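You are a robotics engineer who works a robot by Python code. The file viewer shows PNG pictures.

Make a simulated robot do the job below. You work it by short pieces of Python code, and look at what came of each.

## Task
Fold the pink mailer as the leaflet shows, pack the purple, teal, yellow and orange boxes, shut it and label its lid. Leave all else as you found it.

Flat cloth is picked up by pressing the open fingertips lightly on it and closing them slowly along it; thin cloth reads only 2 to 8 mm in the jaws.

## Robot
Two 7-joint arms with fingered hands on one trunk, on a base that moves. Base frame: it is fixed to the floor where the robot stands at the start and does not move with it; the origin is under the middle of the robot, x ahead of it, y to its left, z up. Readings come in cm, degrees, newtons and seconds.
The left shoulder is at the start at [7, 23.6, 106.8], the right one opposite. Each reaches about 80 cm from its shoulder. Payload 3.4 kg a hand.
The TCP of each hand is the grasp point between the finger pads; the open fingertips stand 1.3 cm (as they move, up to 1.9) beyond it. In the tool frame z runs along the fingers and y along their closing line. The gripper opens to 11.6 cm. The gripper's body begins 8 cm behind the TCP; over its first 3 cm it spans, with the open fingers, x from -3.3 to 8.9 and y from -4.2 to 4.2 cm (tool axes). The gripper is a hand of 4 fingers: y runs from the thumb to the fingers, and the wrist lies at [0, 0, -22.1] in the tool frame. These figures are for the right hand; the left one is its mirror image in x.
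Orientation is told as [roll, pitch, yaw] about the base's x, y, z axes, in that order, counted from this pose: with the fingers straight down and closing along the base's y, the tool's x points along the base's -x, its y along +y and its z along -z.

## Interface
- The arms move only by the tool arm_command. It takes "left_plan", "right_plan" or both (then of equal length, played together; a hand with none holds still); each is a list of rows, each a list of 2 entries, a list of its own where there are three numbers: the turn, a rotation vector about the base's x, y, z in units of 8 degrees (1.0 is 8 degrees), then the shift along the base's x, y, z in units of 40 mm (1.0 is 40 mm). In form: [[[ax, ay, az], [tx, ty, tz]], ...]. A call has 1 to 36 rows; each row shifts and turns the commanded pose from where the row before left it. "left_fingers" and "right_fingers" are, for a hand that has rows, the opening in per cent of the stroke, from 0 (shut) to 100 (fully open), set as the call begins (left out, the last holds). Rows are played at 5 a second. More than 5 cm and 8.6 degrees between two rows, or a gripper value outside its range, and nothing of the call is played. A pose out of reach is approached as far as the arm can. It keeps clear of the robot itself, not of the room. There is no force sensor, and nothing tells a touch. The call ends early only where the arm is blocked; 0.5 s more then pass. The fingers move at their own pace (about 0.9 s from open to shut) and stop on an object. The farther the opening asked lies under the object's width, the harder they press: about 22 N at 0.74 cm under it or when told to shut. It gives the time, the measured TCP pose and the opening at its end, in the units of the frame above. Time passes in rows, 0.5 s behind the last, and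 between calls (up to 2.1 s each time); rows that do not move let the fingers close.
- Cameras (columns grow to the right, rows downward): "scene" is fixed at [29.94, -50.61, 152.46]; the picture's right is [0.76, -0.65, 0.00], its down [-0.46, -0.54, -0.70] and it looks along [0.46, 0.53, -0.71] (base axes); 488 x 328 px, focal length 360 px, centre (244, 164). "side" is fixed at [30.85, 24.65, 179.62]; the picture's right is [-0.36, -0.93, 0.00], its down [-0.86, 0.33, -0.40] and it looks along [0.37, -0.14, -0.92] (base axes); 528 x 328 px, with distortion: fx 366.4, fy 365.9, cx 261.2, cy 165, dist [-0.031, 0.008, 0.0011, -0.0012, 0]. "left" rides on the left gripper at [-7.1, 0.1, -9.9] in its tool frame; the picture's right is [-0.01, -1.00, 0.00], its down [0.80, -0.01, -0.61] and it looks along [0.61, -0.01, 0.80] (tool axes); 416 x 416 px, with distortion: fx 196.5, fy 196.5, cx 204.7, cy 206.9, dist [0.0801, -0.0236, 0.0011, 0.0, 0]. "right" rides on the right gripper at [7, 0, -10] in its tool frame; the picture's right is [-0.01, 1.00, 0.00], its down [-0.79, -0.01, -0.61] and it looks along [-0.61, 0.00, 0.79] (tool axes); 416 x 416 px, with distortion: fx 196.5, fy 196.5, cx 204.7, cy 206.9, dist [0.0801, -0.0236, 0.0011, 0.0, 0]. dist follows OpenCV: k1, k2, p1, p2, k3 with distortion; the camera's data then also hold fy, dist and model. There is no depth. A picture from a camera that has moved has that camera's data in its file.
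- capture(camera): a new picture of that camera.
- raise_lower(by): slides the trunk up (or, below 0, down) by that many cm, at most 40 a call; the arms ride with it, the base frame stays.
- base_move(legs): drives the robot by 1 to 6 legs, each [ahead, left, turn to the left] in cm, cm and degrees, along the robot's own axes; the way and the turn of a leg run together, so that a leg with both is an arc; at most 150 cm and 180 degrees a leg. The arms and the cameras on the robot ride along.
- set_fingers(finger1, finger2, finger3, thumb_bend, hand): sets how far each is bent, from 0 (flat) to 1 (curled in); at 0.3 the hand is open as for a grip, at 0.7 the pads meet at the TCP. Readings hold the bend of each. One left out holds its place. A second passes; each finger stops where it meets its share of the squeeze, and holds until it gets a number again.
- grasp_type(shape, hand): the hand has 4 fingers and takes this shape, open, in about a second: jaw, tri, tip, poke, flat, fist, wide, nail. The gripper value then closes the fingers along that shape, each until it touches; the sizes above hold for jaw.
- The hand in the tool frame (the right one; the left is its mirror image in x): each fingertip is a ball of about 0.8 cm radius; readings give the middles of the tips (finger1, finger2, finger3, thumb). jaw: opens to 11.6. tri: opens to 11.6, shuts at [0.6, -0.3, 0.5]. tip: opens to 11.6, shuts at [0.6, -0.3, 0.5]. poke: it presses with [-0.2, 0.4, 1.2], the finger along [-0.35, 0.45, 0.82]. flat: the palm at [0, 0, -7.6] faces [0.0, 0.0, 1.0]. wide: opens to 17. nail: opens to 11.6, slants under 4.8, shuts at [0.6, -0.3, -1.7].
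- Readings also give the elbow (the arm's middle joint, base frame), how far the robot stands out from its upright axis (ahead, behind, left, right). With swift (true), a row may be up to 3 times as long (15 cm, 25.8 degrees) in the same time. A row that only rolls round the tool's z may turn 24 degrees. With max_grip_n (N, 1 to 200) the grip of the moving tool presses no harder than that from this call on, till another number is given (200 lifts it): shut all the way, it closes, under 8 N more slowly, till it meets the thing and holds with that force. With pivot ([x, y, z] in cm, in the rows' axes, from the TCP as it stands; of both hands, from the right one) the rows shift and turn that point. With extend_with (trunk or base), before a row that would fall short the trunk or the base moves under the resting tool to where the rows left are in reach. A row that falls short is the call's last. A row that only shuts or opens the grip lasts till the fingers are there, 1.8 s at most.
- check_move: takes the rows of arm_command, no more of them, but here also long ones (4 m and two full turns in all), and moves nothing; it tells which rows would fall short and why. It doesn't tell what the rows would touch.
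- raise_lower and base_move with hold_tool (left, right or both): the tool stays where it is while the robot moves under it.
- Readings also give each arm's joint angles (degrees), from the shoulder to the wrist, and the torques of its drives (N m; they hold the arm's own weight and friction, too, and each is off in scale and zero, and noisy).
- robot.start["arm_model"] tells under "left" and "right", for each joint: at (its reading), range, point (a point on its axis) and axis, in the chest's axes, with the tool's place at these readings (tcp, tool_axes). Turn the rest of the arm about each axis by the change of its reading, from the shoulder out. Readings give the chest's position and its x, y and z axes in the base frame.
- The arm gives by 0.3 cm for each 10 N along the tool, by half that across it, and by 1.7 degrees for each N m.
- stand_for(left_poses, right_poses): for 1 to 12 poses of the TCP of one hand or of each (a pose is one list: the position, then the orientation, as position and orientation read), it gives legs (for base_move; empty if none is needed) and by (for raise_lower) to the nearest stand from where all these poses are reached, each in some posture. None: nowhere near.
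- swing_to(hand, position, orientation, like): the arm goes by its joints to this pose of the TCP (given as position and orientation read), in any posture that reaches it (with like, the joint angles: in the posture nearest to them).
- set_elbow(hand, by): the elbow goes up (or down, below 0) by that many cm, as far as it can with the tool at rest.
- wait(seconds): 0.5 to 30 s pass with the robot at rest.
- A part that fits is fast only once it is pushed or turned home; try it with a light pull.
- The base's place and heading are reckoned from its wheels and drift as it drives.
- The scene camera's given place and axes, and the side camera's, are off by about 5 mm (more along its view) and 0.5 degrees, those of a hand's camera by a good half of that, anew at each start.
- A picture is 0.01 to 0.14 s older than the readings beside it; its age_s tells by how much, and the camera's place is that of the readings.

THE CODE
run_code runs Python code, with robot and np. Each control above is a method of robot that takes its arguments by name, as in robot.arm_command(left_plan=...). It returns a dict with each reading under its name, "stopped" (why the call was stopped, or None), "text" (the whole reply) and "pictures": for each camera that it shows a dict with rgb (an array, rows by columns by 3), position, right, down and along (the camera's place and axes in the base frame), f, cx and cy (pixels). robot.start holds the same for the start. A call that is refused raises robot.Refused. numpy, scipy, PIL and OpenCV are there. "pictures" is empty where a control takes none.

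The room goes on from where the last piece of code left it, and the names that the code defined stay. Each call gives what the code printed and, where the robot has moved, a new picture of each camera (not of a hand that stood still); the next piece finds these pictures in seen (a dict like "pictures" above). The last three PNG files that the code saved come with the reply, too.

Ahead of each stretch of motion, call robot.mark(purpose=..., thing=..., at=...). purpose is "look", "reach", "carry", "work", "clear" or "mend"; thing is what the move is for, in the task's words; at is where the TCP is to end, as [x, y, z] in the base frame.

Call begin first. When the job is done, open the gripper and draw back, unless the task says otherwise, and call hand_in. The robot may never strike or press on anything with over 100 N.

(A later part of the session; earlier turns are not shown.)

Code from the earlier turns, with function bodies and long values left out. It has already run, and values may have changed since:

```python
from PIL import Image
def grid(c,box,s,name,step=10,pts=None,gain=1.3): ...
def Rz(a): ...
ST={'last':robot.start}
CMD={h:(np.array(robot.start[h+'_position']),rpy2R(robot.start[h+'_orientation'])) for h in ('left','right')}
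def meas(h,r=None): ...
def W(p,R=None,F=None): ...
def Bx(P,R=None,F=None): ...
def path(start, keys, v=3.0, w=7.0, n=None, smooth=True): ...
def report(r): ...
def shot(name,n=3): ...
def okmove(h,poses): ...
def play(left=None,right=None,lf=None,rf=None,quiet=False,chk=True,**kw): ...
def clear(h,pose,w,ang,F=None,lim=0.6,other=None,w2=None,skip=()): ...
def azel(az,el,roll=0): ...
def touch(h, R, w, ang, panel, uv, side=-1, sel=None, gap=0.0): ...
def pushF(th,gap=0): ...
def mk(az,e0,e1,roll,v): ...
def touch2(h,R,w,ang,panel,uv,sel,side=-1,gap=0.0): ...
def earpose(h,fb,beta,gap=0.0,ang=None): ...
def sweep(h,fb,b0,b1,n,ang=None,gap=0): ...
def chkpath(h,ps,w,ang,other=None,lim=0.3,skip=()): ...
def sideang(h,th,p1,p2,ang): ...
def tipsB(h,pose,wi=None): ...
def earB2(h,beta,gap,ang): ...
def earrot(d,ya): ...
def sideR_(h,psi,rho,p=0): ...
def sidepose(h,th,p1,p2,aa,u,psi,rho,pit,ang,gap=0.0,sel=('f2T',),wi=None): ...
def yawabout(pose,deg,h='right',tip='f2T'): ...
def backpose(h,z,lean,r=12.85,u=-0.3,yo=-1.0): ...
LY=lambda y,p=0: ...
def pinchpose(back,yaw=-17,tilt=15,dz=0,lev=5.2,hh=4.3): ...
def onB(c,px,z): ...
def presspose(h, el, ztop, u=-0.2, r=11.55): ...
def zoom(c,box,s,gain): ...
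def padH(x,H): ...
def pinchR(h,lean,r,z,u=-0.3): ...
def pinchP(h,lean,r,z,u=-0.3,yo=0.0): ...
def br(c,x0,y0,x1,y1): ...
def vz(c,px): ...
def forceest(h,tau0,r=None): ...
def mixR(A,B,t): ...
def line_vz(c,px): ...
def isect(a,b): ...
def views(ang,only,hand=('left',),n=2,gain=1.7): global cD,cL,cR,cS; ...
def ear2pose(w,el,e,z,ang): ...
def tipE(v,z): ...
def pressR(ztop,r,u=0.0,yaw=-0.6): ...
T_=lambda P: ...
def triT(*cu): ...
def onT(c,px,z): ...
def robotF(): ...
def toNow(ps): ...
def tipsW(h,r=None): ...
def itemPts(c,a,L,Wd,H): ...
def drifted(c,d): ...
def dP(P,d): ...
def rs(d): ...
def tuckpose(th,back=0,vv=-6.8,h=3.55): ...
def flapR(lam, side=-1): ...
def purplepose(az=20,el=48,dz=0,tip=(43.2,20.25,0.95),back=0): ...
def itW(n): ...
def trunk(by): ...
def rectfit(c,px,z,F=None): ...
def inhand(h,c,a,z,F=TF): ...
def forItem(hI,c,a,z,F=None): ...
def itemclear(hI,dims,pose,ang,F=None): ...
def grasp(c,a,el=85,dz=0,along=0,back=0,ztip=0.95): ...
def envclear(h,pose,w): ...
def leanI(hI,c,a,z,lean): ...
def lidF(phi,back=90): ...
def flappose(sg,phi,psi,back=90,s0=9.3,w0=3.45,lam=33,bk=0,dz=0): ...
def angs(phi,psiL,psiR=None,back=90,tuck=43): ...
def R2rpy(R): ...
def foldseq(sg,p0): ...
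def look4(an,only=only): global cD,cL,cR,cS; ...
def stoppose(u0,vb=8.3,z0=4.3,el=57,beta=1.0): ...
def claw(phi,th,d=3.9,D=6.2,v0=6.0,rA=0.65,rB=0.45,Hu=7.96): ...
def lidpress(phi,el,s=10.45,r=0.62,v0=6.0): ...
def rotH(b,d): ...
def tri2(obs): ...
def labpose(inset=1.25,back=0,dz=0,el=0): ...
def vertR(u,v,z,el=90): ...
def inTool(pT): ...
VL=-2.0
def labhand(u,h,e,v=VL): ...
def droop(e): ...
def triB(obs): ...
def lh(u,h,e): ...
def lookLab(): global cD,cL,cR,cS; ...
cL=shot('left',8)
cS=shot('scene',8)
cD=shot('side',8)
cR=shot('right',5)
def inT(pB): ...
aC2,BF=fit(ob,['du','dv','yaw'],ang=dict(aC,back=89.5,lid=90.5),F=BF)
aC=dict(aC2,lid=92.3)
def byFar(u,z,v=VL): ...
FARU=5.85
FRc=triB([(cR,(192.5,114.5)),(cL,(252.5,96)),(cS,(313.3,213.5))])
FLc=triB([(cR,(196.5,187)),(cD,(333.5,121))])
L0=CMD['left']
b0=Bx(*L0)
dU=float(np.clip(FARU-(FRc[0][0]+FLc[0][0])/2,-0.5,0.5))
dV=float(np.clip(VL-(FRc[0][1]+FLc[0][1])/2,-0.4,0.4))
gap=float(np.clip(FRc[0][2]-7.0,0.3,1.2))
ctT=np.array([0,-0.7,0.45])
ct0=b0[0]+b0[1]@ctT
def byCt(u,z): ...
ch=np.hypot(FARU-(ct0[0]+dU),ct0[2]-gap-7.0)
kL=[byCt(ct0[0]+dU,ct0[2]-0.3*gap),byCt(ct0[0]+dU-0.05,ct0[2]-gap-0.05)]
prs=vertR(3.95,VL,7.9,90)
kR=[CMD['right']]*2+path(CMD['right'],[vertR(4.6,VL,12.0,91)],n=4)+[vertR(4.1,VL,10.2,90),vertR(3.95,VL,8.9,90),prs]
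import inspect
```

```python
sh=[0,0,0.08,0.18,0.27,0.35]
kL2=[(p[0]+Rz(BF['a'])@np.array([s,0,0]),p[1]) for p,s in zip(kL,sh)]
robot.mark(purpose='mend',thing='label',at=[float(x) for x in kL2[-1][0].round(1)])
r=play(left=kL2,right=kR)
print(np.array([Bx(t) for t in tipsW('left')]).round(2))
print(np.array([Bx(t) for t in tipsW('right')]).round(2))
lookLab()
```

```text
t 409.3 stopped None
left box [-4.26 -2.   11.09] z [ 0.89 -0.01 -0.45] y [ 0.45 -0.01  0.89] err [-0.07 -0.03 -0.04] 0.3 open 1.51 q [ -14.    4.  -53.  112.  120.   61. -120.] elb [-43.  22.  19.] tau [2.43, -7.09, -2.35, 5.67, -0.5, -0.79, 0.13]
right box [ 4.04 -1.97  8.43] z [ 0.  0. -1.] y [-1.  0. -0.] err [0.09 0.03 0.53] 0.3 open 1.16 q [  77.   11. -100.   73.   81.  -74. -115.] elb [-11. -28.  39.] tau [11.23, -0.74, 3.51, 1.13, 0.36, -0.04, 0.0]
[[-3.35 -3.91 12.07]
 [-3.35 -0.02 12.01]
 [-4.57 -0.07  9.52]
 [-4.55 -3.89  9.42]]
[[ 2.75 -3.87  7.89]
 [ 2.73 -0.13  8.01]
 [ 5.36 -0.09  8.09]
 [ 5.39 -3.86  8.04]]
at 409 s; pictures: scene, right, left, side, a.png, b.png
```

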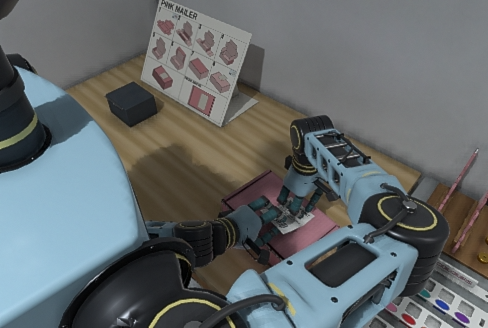

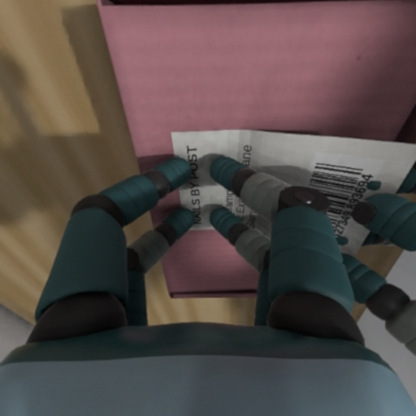

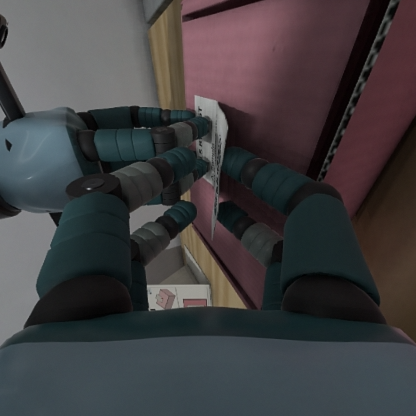

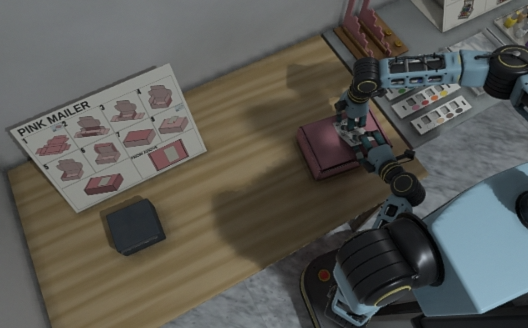

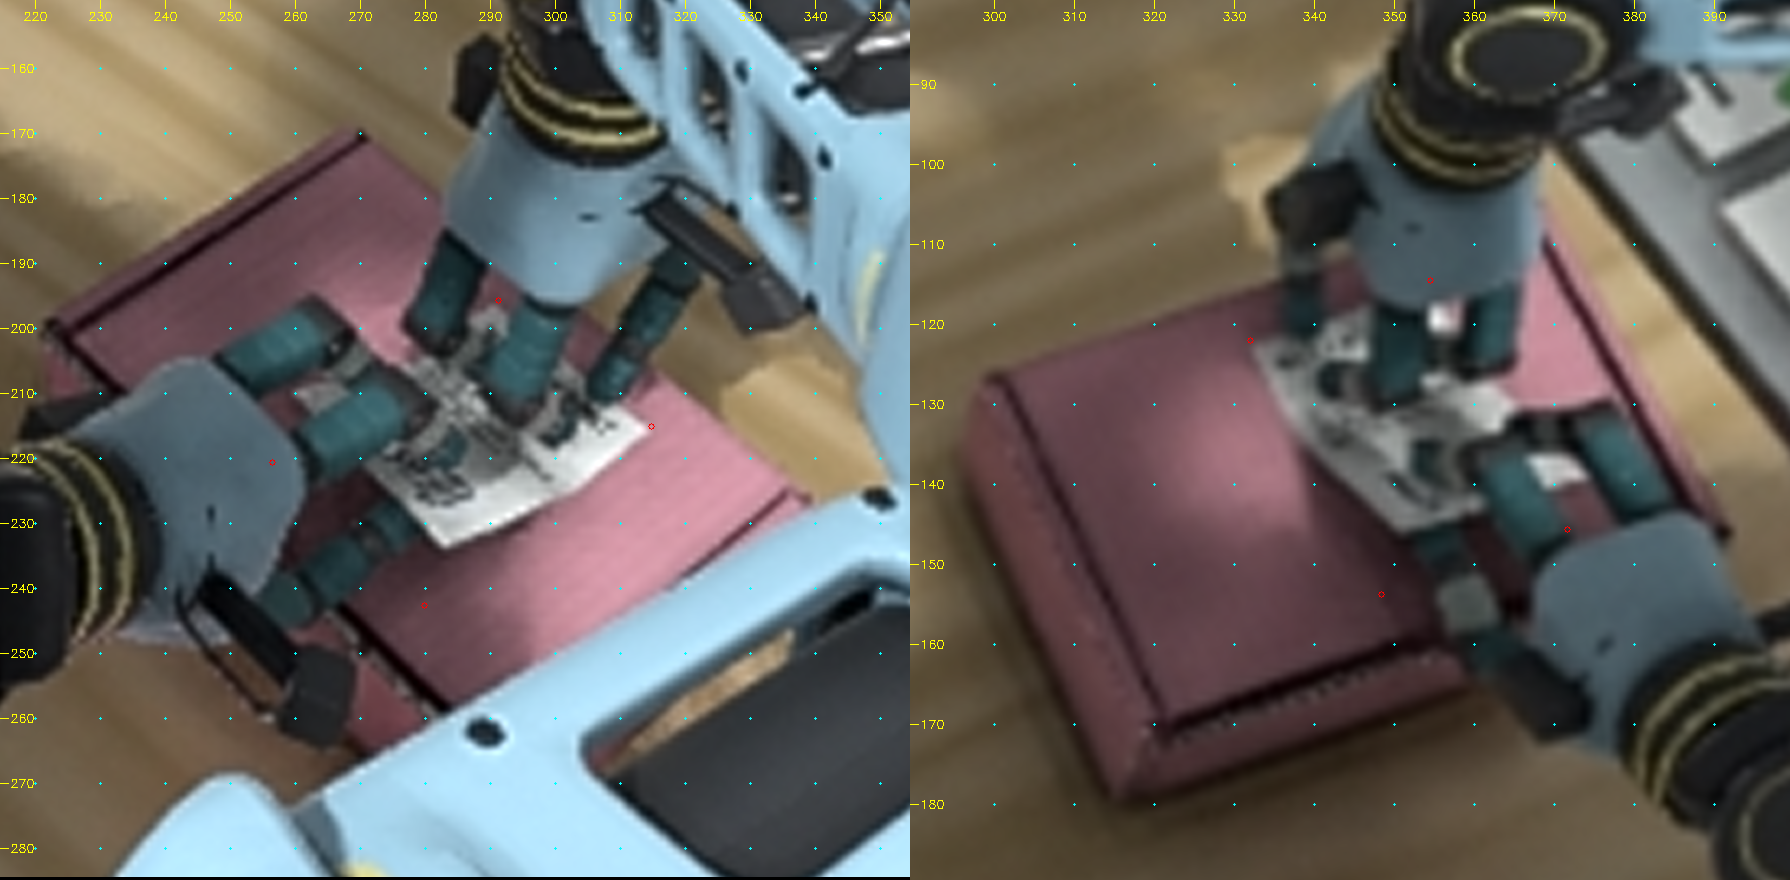

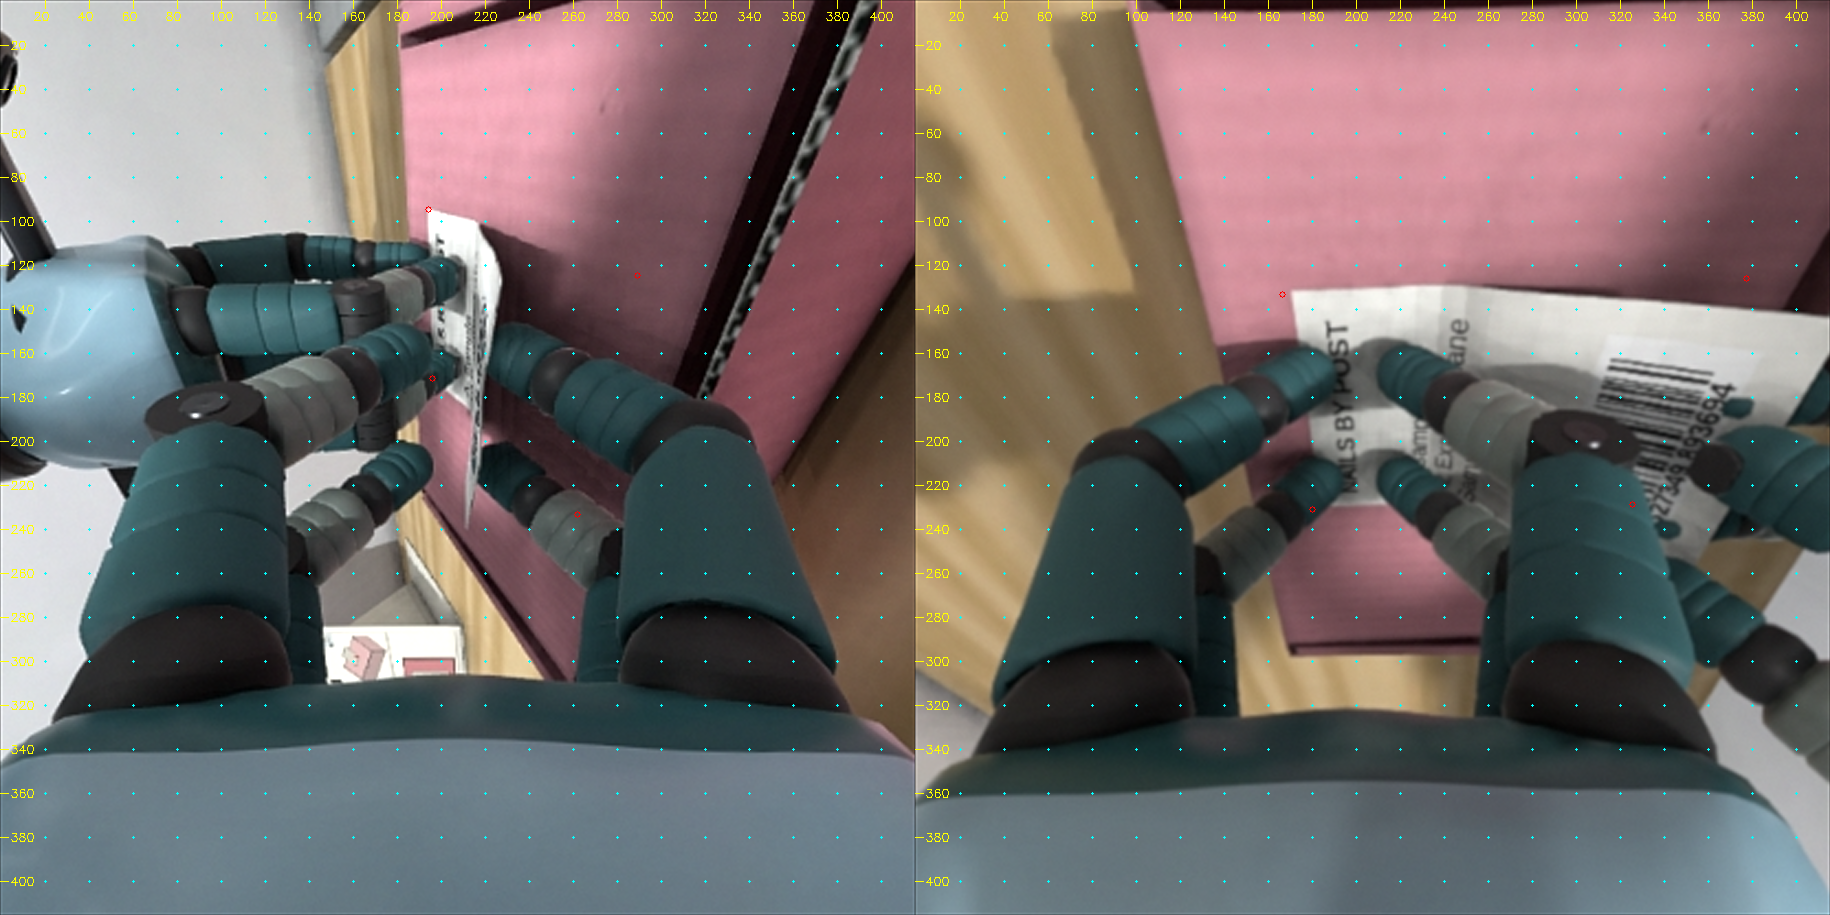

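```python
cR=shot('right',4); cL=shot('left',4)
a=grid(cR,(300,130,416,270),6.5,None,gain=1.5,step=10); b=grid(cL,(170,110,286,250),6.5,None,gain=1.7,step=10)
Image.fromarray(np.hstack([a,b])).save('a.png')
print(ST['last']['left_fingertips'], {k:v for k,v in ST['last'].items() if 'bend' in k or 'finger' in k})
print(onB(cR,[[170.5,132],[178,229]],7.1))
```

```text
[[-1.89, 1.3, 0.39], [1.99, 1.21, 0.36], [1.92, -1.56, 0.41], [-1.9, -1.6, 0.52]] {'left_bend': [0.67, 0.67, 0.66, 0.65], 'left_fingertips': [[-1.89, 1.3, 0.39], [1.99, 1.21, 0.36], [1.92, -1.56, 0.41], [-1.9, -1.6, 0.52]], 'right_bend': [0.66, 0.67, 0.67, 0.66], 'right_fingertips': [[1.91, 1.29, 0.53], [-1.83, 1.32, 0.42], [-1.88, -1.31, 0.35], [1.89, -1.35, 0.39]]}
[[ 5.66 -5.9   7.1 ]
 [ 6.03  1.56  7.1 ]]
at 409 s; pictures: a.png
```

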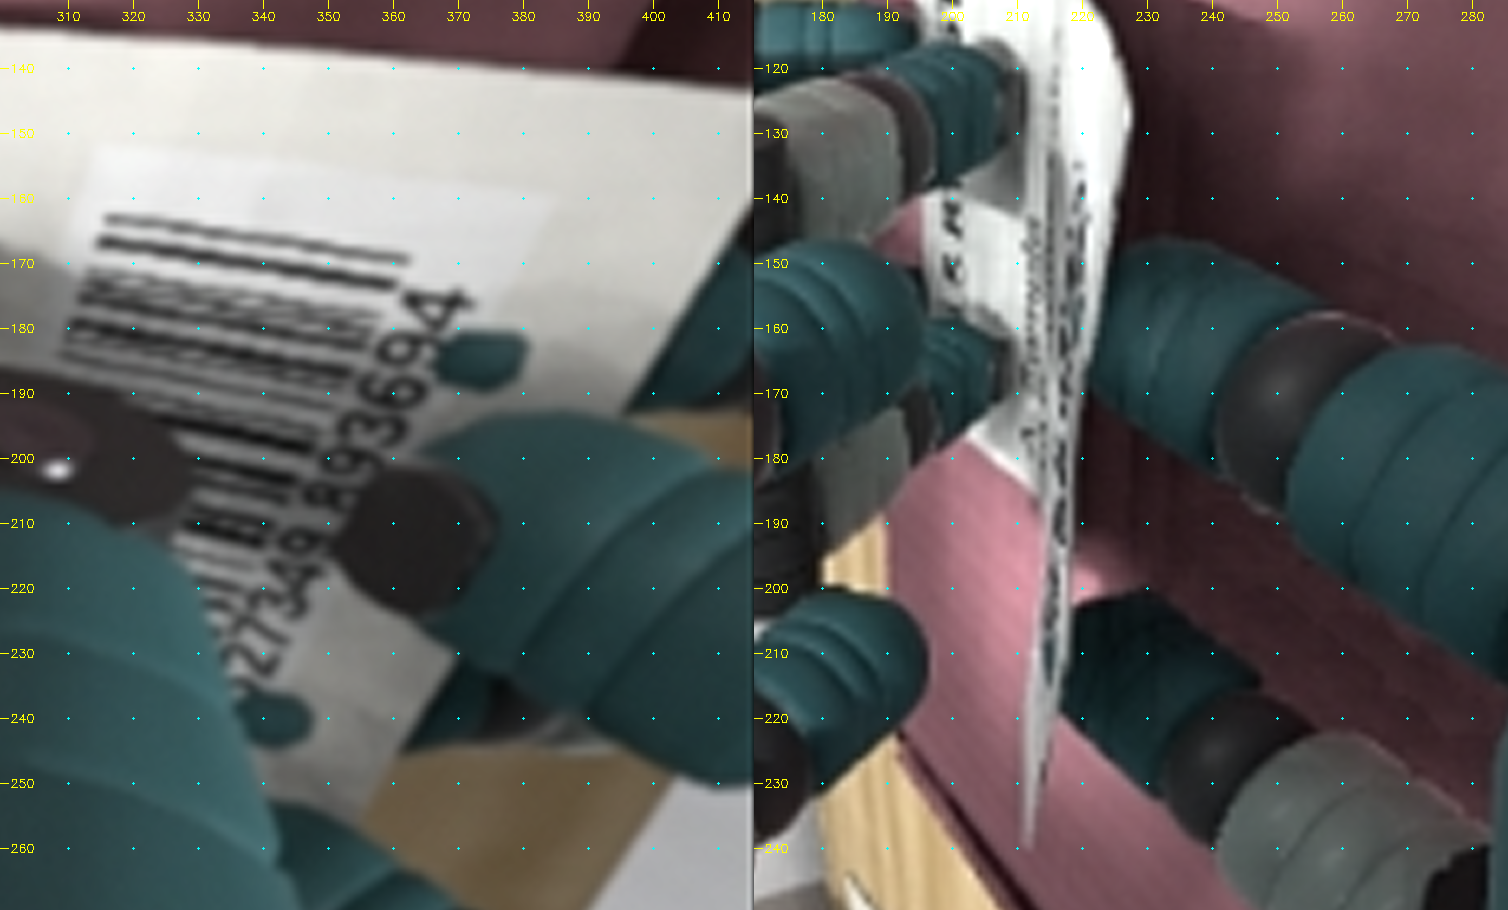

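```python
p0,R0=Bx(*CMD['left']); print(p0)
tgt=W(p0+np.array([-1.0,0,-0.15]),R0)
robot.mark(purpose='clear',thing='label',at=[float(x) for x in W(p0+np.array([-4.0,0,0])).round(1)])
r=play(left=path(CMD['left'],[tgt],n=5))
print(r['left_fingertips'])
lookLab()
```

```text
[-4.18 -1.97 11.13]
t 410.9 stopped None
left box [-5.13 -2.06 10.92] z [ 0.89 -0.01 -0.45] y [ 0.45 -0.01  0.89] err [ 0.06 -0.09 -0.06] 0.2 open 1.4 q [ -15.    5.  -54.  112.  119.   61. -119.] elb [-44.  22.  19.] tau [0.9, -6.74, -2.73, 6.06, -0.48, -0.7, 0.02]
right box [ 3.92 -2.06  8.42] z [-0. -0. -1.] y [-1.    0.01  0.  ] err [-0.03 -0.06  0.52] 0.3 open 0.92 q [  77.   11. -100.   73.   80.  -75. -115.] elb [-11. -28.  39.] tau [11.95, -0.33, 3.17, -0.04, -0.13, 0.19, -0.01]
[[-1.89, 1.3, 0.39], [1.99, 1.21, 0.36], [1.91, -1.64, 0.49], [-1.94, -1.66, 0.49]]
at 411 s; pictures: scene, left, side, a.png, b.png
```

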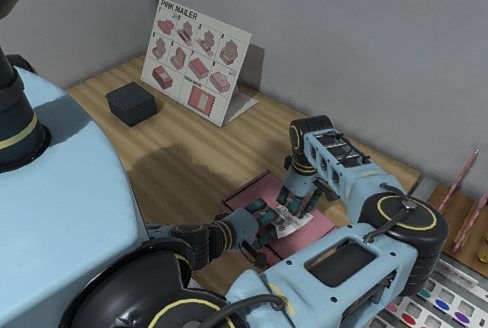

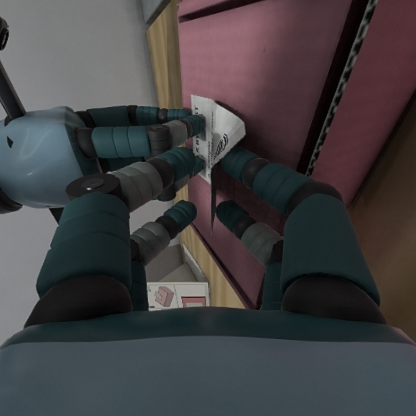

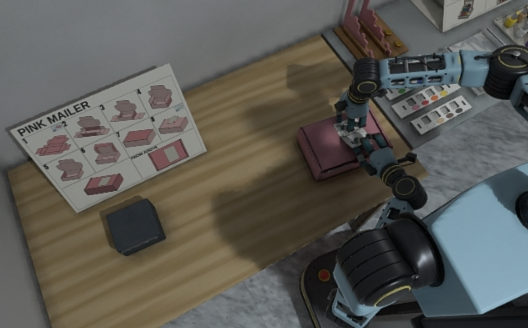

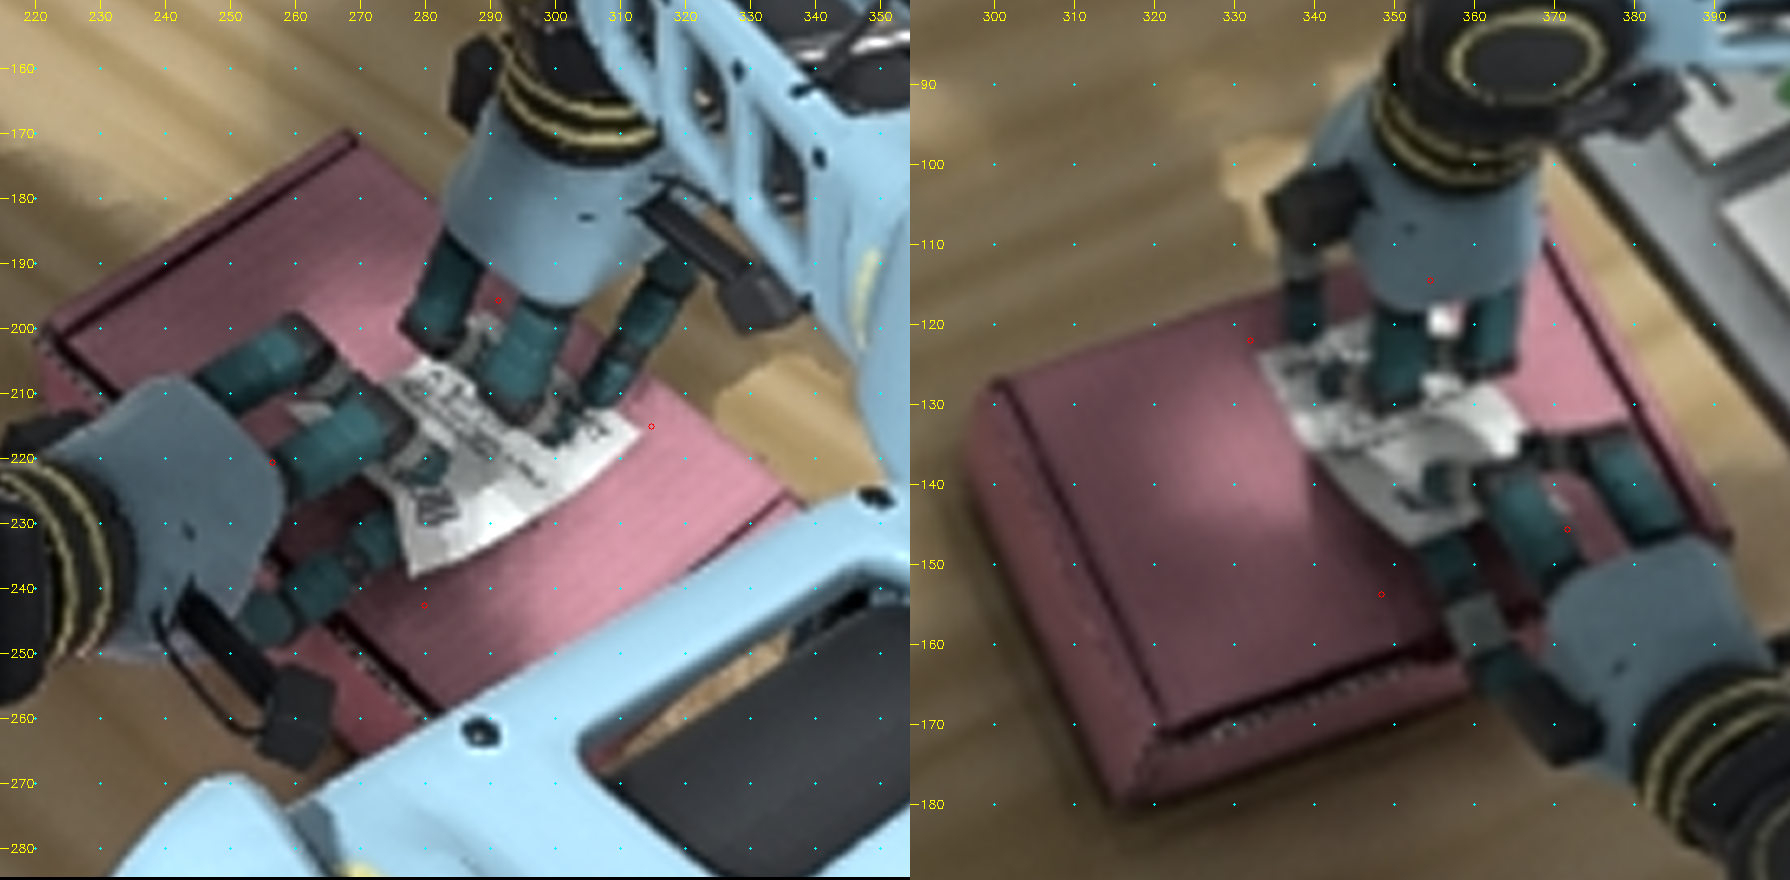

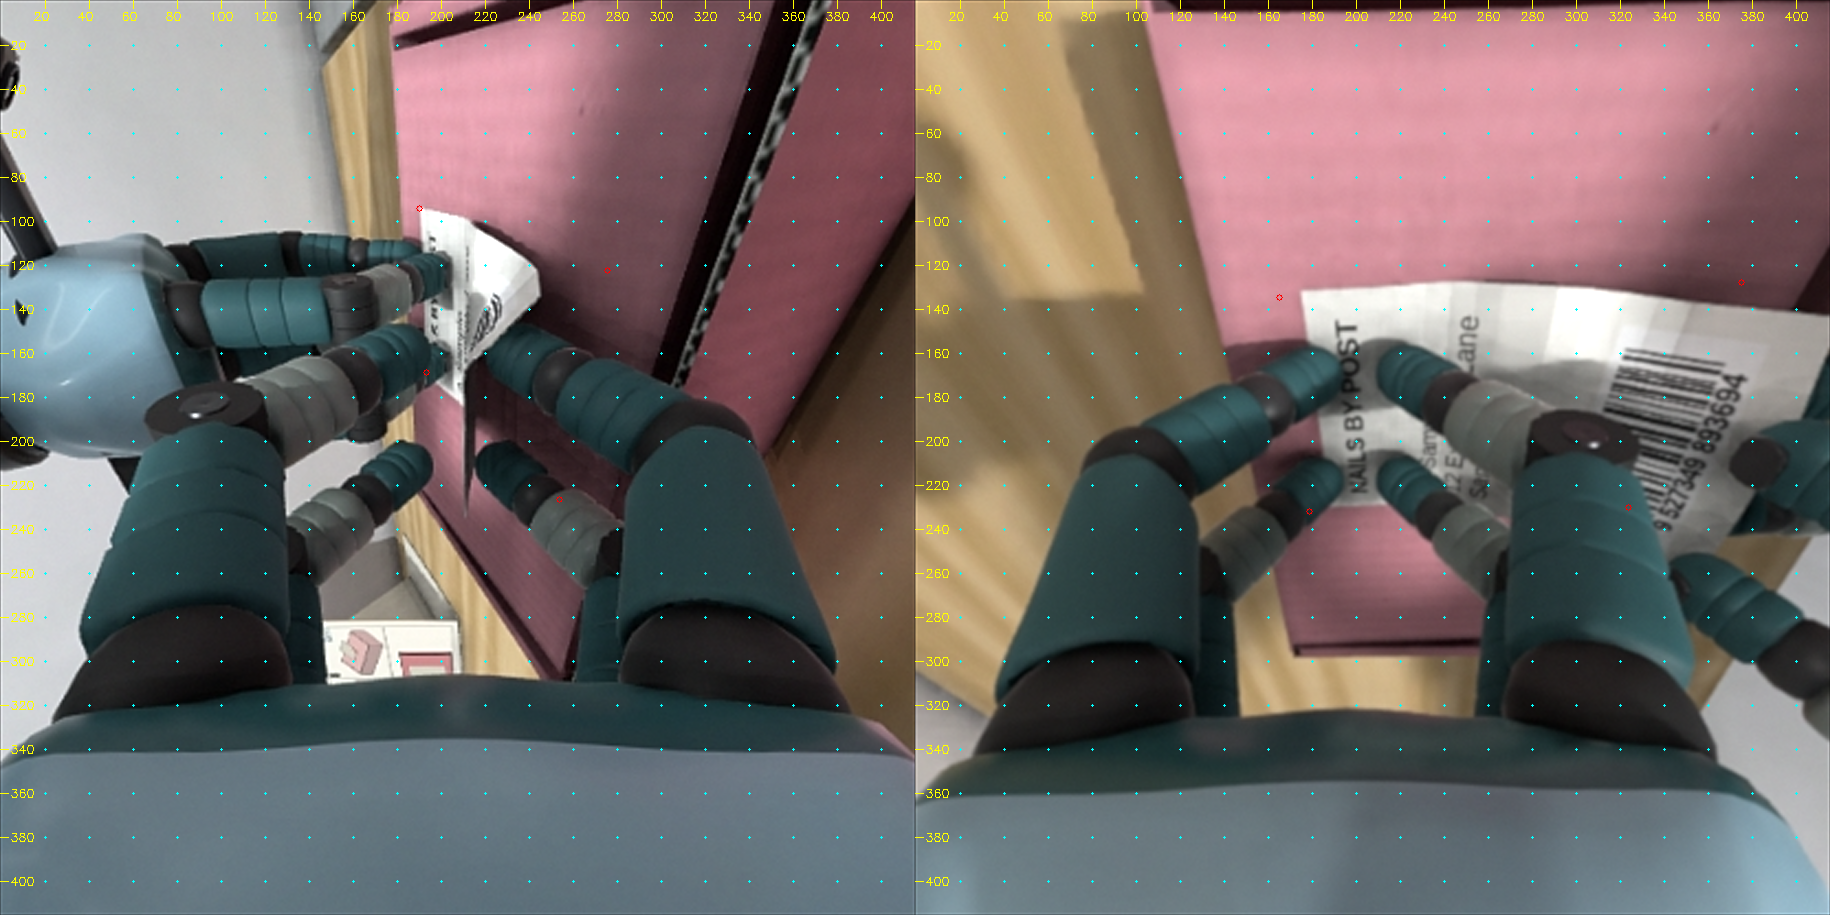

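```python
cR=shot('right',4); cL=shot('left',4); cS=shot('scene',4); cD=shot('side',4)
a=grid(cR,(240,110,416,290),5,None,gain=1.5,step=10); b=grid(cL,(170,80,300,260),5,None,gain=1.9,step=10)
Image.fromarray(np.hstack([a,b])).save('a.png')
print(onB(cR,[[174.5,132],[182,229]],7.1))
print(triB([(cL,(244.5,134)),(cS,(278,238)),(cD,(351.5,147.5))]))
print(triB([(cL,(212,235)),(cS,(258.5,212))]))
print(np.array([Bx(t) for t in tipsW('left')]).round(2))
```

```text
[[ 5.35 -5.97  7.1 ]
 [ 5.59  1.46  7.1 ]]
(array([-2.42, -4.23,  6.46]), [[1.7, 1.6], [6.4, -6.2], [10.2, -7.9]])
(array([-5.27,  1.34, 10.67]), [[0.0, 0.1], [0.6, -0.0]])
[[-4.22 -3.97 11.9 ]
 [-4.22 -0.09 11.83]
 [-5.4  -0.15  9.24]
 [-5.47 -4.    9.22]]
at 411 s; pictures: a.png
```

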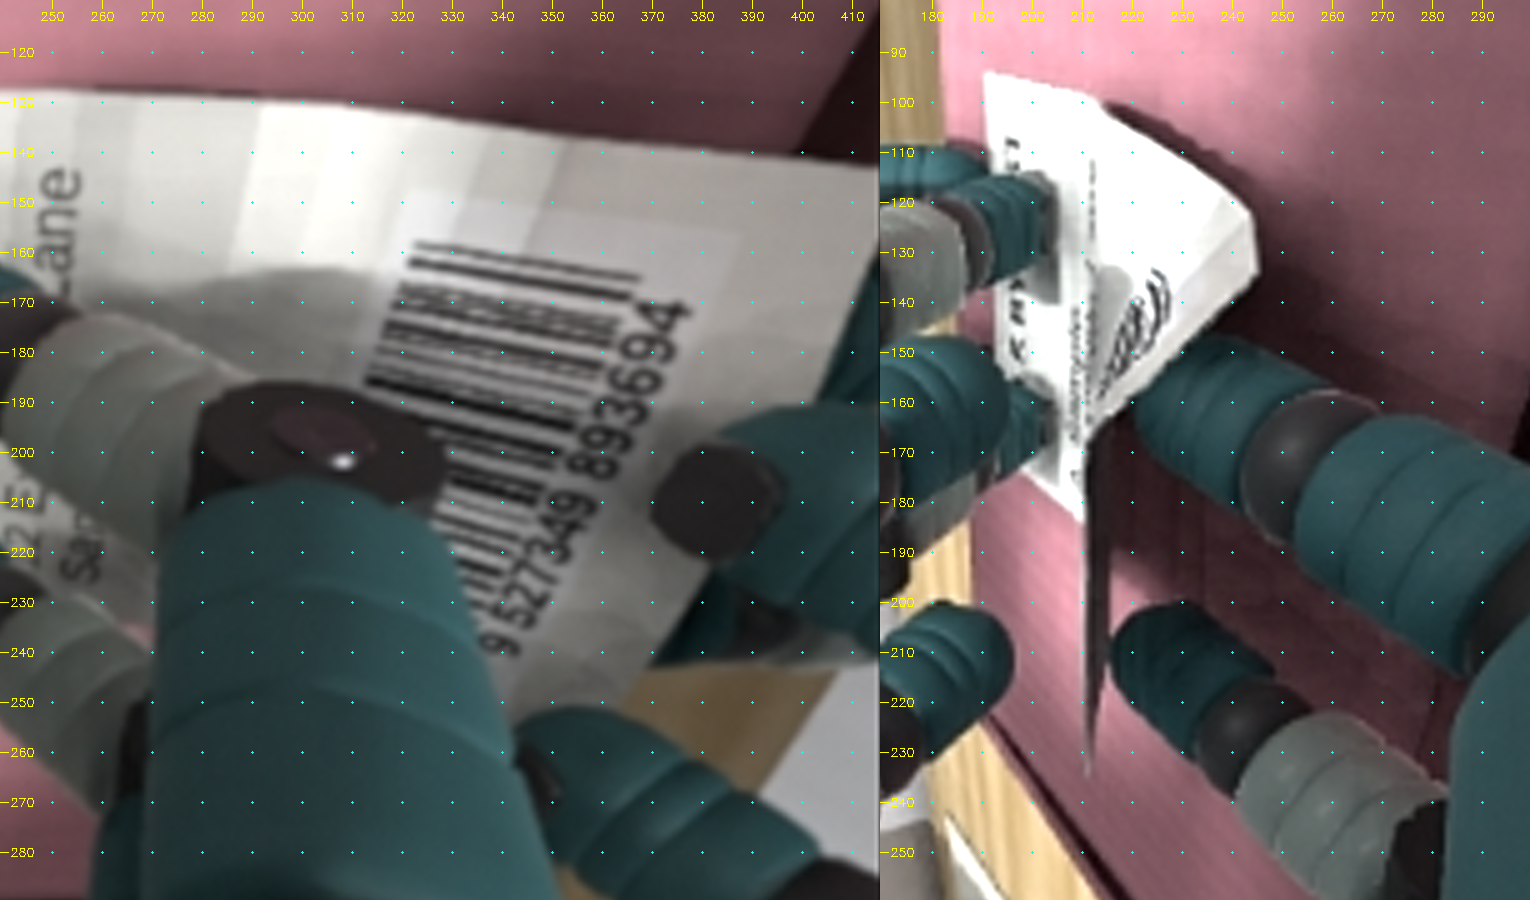

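```python
p0,R0=Bx(*CMD['left']); print(p0)
tgt=W(p0+np.array([-1.2,0,-0.15]),R0)
r=play(left=path(CMD['left'],[tgt],n=5))
print(r['left_fingertips'])
lookLab()
print(onB(cR,[[174.5,132],[182,229]],7.1))
```

```text
[-5.18 -1.97 10.98]
t 412.8 stopped None
left box [-6.4  -2.06 10.85] z [ 0.89 -0.01 -0.46] y [ 0.46 -0.01  0.89] err [-0.01 -0.09  0.02] 0.1 open 1.49 q [ -16.    5.  -55.  113.  117.   61. -118.] elb [-44.  23.  19.] tau [1.43, -6.44, -1.94, 6.05, -0.55, -0.56, 0.15]
right box [ 3.91 -2.05  8.41] z [ 0.01  0.   -1.  ] y [-1.    0.01 -0.01] err [-0.04 -0.05  0.51] 0.4 open 1.16 q [  77.   11. -100.   73.   80.  -74. -115.] elb [-11. -28.  39.] tau [12.86, 0.86, 3.58, 0.18, -0.2, 0.21, -0.04]
[[-1.94, 1.62, 0.51], [1.92, 1.49, 0.5], [1.91, -1.64, 0.49], [-1.91, -1.55, 0.47]]
[[ 5.34 -6.02  7.1 ]
 [ 5.6   1.33  7.1 ]]
at 413 s; pictures: scene, left, side, a.png, b.png
```

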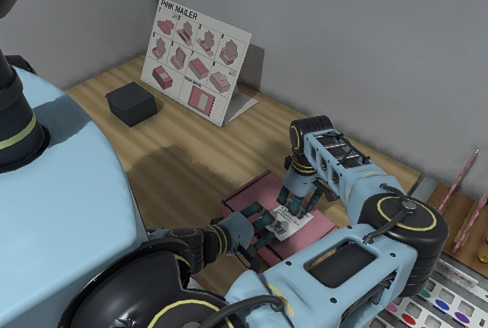

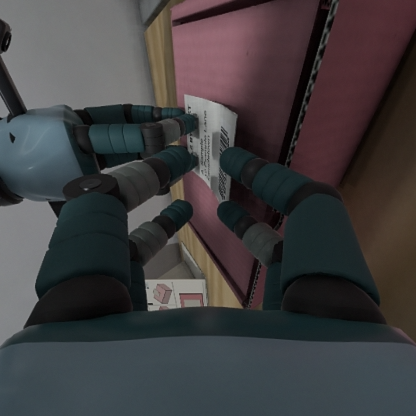

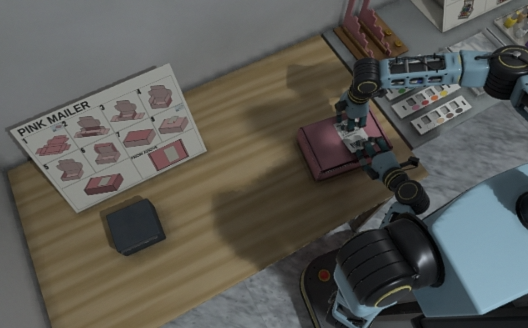

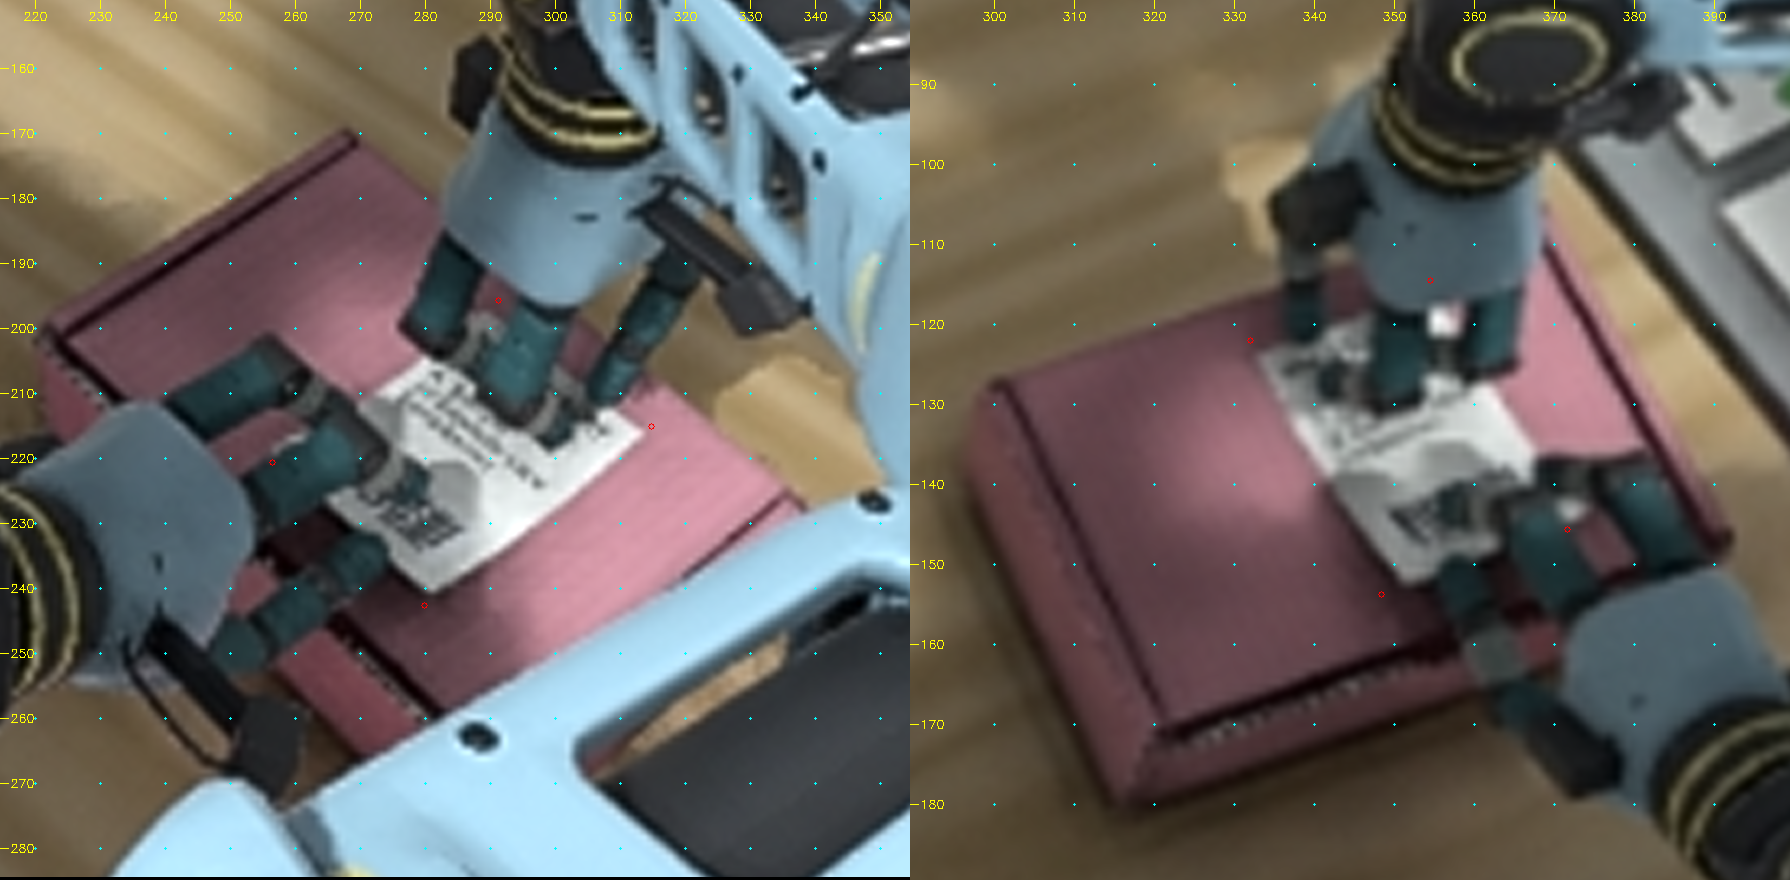

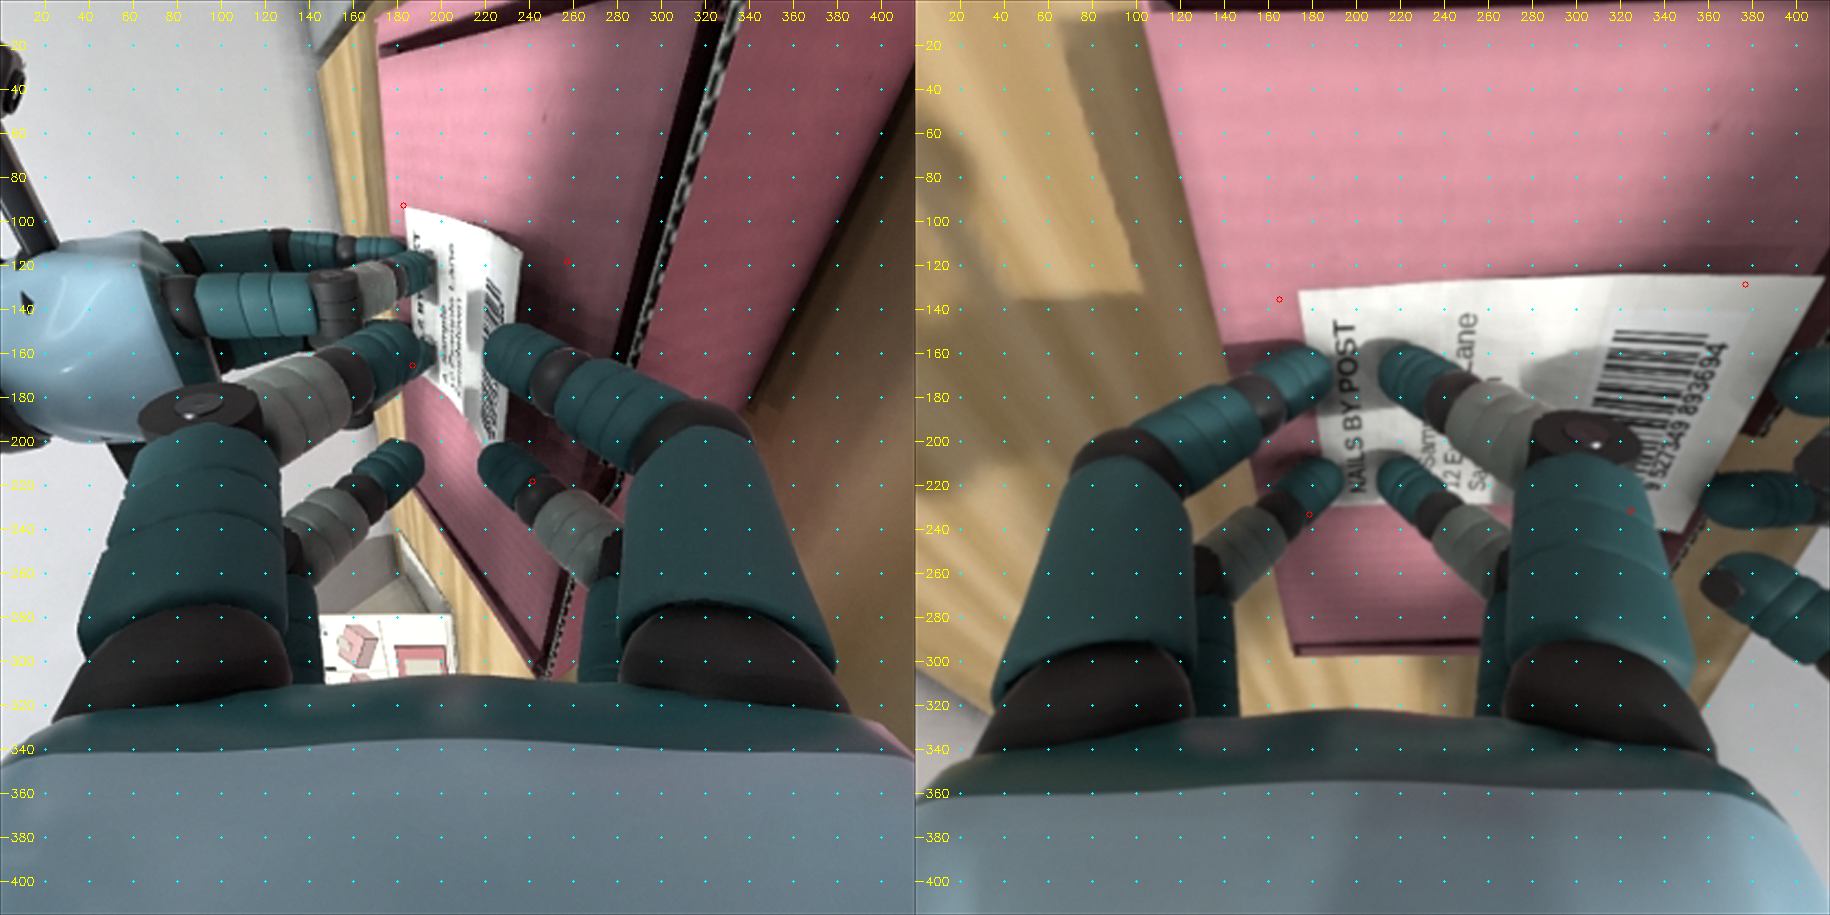

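```python
print(triB([(cL,(237,113)),(cR,(412,125)),(cS,(280.7,241)),(cD,(352,152.5))]))
print(triB([(cL,(183.5,94.5)),(cR,(173.5,132)),(cS,(313.5,216))]))
print(triB([(cR,(346,242)),(cD,(371.5,144))]))
```

```text
(array([-5.69, -6.29,  8.56]), [[1.7, 0.1], [-2.6, 2.7], [0.5, -0.1], [22.8, -9.0]])
(array([ 5.39, -5.93,  7.16]), [[0.3, -2.1], [0.2, 2.1], [0.2, 0.4]])
(array([-3.56, -1.46, 11.09]), [[1.5, -0.6], [-12.6, -5.6]])
at 413 s; pictures: none, as the robot has not moved
```

```python
p0,R0=Bx(*CMD['left'])
kL=path(CMD['left'],[W([-8.0,-1.9,11.5],R0)+(1.2,),W([-8.3,5,14.5],azel(0,27,0))+(3.0,),W([-5.0,17,18],azel(0,27,0))+(3.5,)])
print(len(kL),okmove('left',kL))
hold=[CMD['right']]*(len(kL)-3)
kR=hold+[vertR(3.95,-2.0,8.7),vertR(3.6,-2.1,9.7),vertR(2.2,-2.2,10.3)]
print(okmove('right',kR))
for i,(a,b) in enumerate(zip(kL,kR)):
    print(i,Bx(a[0]).round(1),clear('left',a,1.5,aC,lim=0.8,other=(b,1.1)))
for u,z in ((0,7.75),(-3.7,7.6)):
    print(clear('left',kL[-1],1.5,aC,lim=3,other=(vertR(u,-2.2,z),1.1)))
```

```text
8 ('8', 'joint 4 at its end (1 is at the shoulder')
ok
0 [-7.7 -1.9 11.2] {}
1 [-8.1 -1.5 11.9] {}
2 [-8.2  1.2 13.1] {}
3 [-8.3  4.6 14.3] {}
4 [-8.1  7.5 15.4] {}
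5 [-7.4 10.5 16.3] {}
6 [-6.3 13.7 17.2] {}
7 [-5. 17. 18.] {}
{}
{}
at 413 s; pictures: scene, side
```

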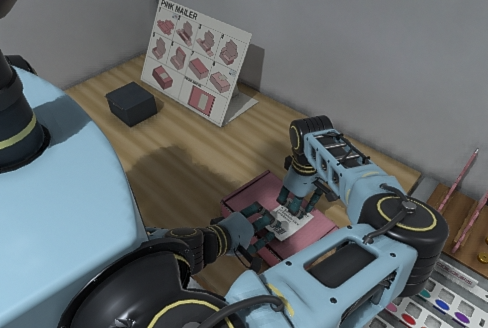

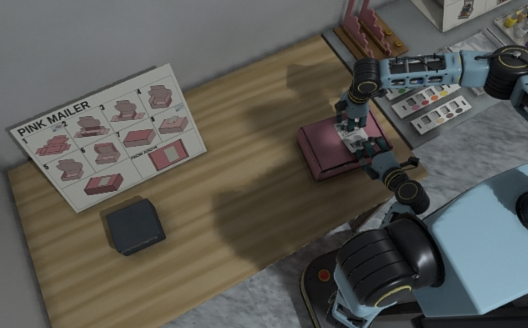

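```python
for end in ([-1.5,19,19],[0,20,20],[-3,17,18]):
    kL=path(CMD['left'],[W([-8.0,-1.9,11.6],R0)+(1.0,),W([-7.3,6,14.8],azel(0,27,0))+(3.0,),W(end,azel(0,27,0))+(3.5,)])
    print(end,len(kL),okmove('left',kL))
    if okmove('left',kL)=='ok': break
hold=[CMD['right']]*(len(kL)-3)
kR=hold+[vertR(3.95,-2.0,8.7),vertR(3.6,-2.1,9.7),vertR(2.2,-2.2,10.3)]
for i,(a,b) in enumerate(zip(kL,kR)):
    print(i,Bx(a[0]).round(1),clear('left',a,1.5,aC,lim=0.8,other=(b,1.1)))
for u,z in ((0,7.75),(-3.7,7.6)):
    print(clear('left',kL[-1],1.5,aC,lim=3,other=(vertR(u,-2.2,z),1.1)))
```

```text
[-1.5, 19, 19] 9 ok
0 [-7.6 -2.  11.2] {}
1 [-8.  -1.8 11.7] {}
2 [-7.9  0.2 12.7] {}
3 [-7.6  3.7 14. ] {}
4 [-7.2  6.9 15.1] {}
5 [-6.3  9.8 16.1] {}
6 [-5.1 12.8 17.1] {}
7 [-3.4 15.8 18.1] {}
8 [-1.5 19.  19. ] {}
{}
{}
at 413 s; pictures: scene, side
```

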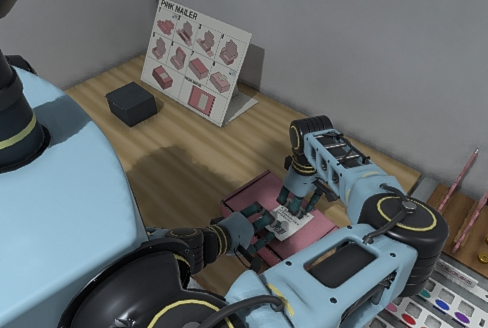

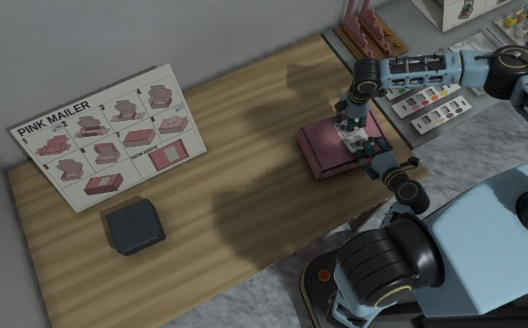

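```python
robot.mark(purpose='clear',thing='label',at=[float(x) for x in kL[-1][0].round(1)])
r=play(left=kL,right=kR)
lookLab()
```

```text
t 416.1 stopped None
left box [-1.3  19.18 18.87] z [ 0.89 -0.   -0.46] y [ 0.46 -0.    0.89] err [ 0.2   0.18 -0.13] 0.3 open 1.49 q [ -22.   40.  -21.  143.  159.   58. -128.] elb [-44.  39.  25.] tau [3.33, 2.81, 1.5, 5.58, -0.52, -0.74, 0.18]
right box [ 2.3  -2.07 10.35] z [-0.  0. -1.] y [-1.  0.  0.] err [0.1  0.13 0.05] 0.1 open 1.03 q [  78.   14.  -99.   81.   81.  -77. -111.] elb [-11. -29.  40.] tau [18.45, -0.94, 8.41, 0.76, 0.03, 0.02, 0.0]
at 416 s; pictures: scene, right, left, side, a.png, b.png
```

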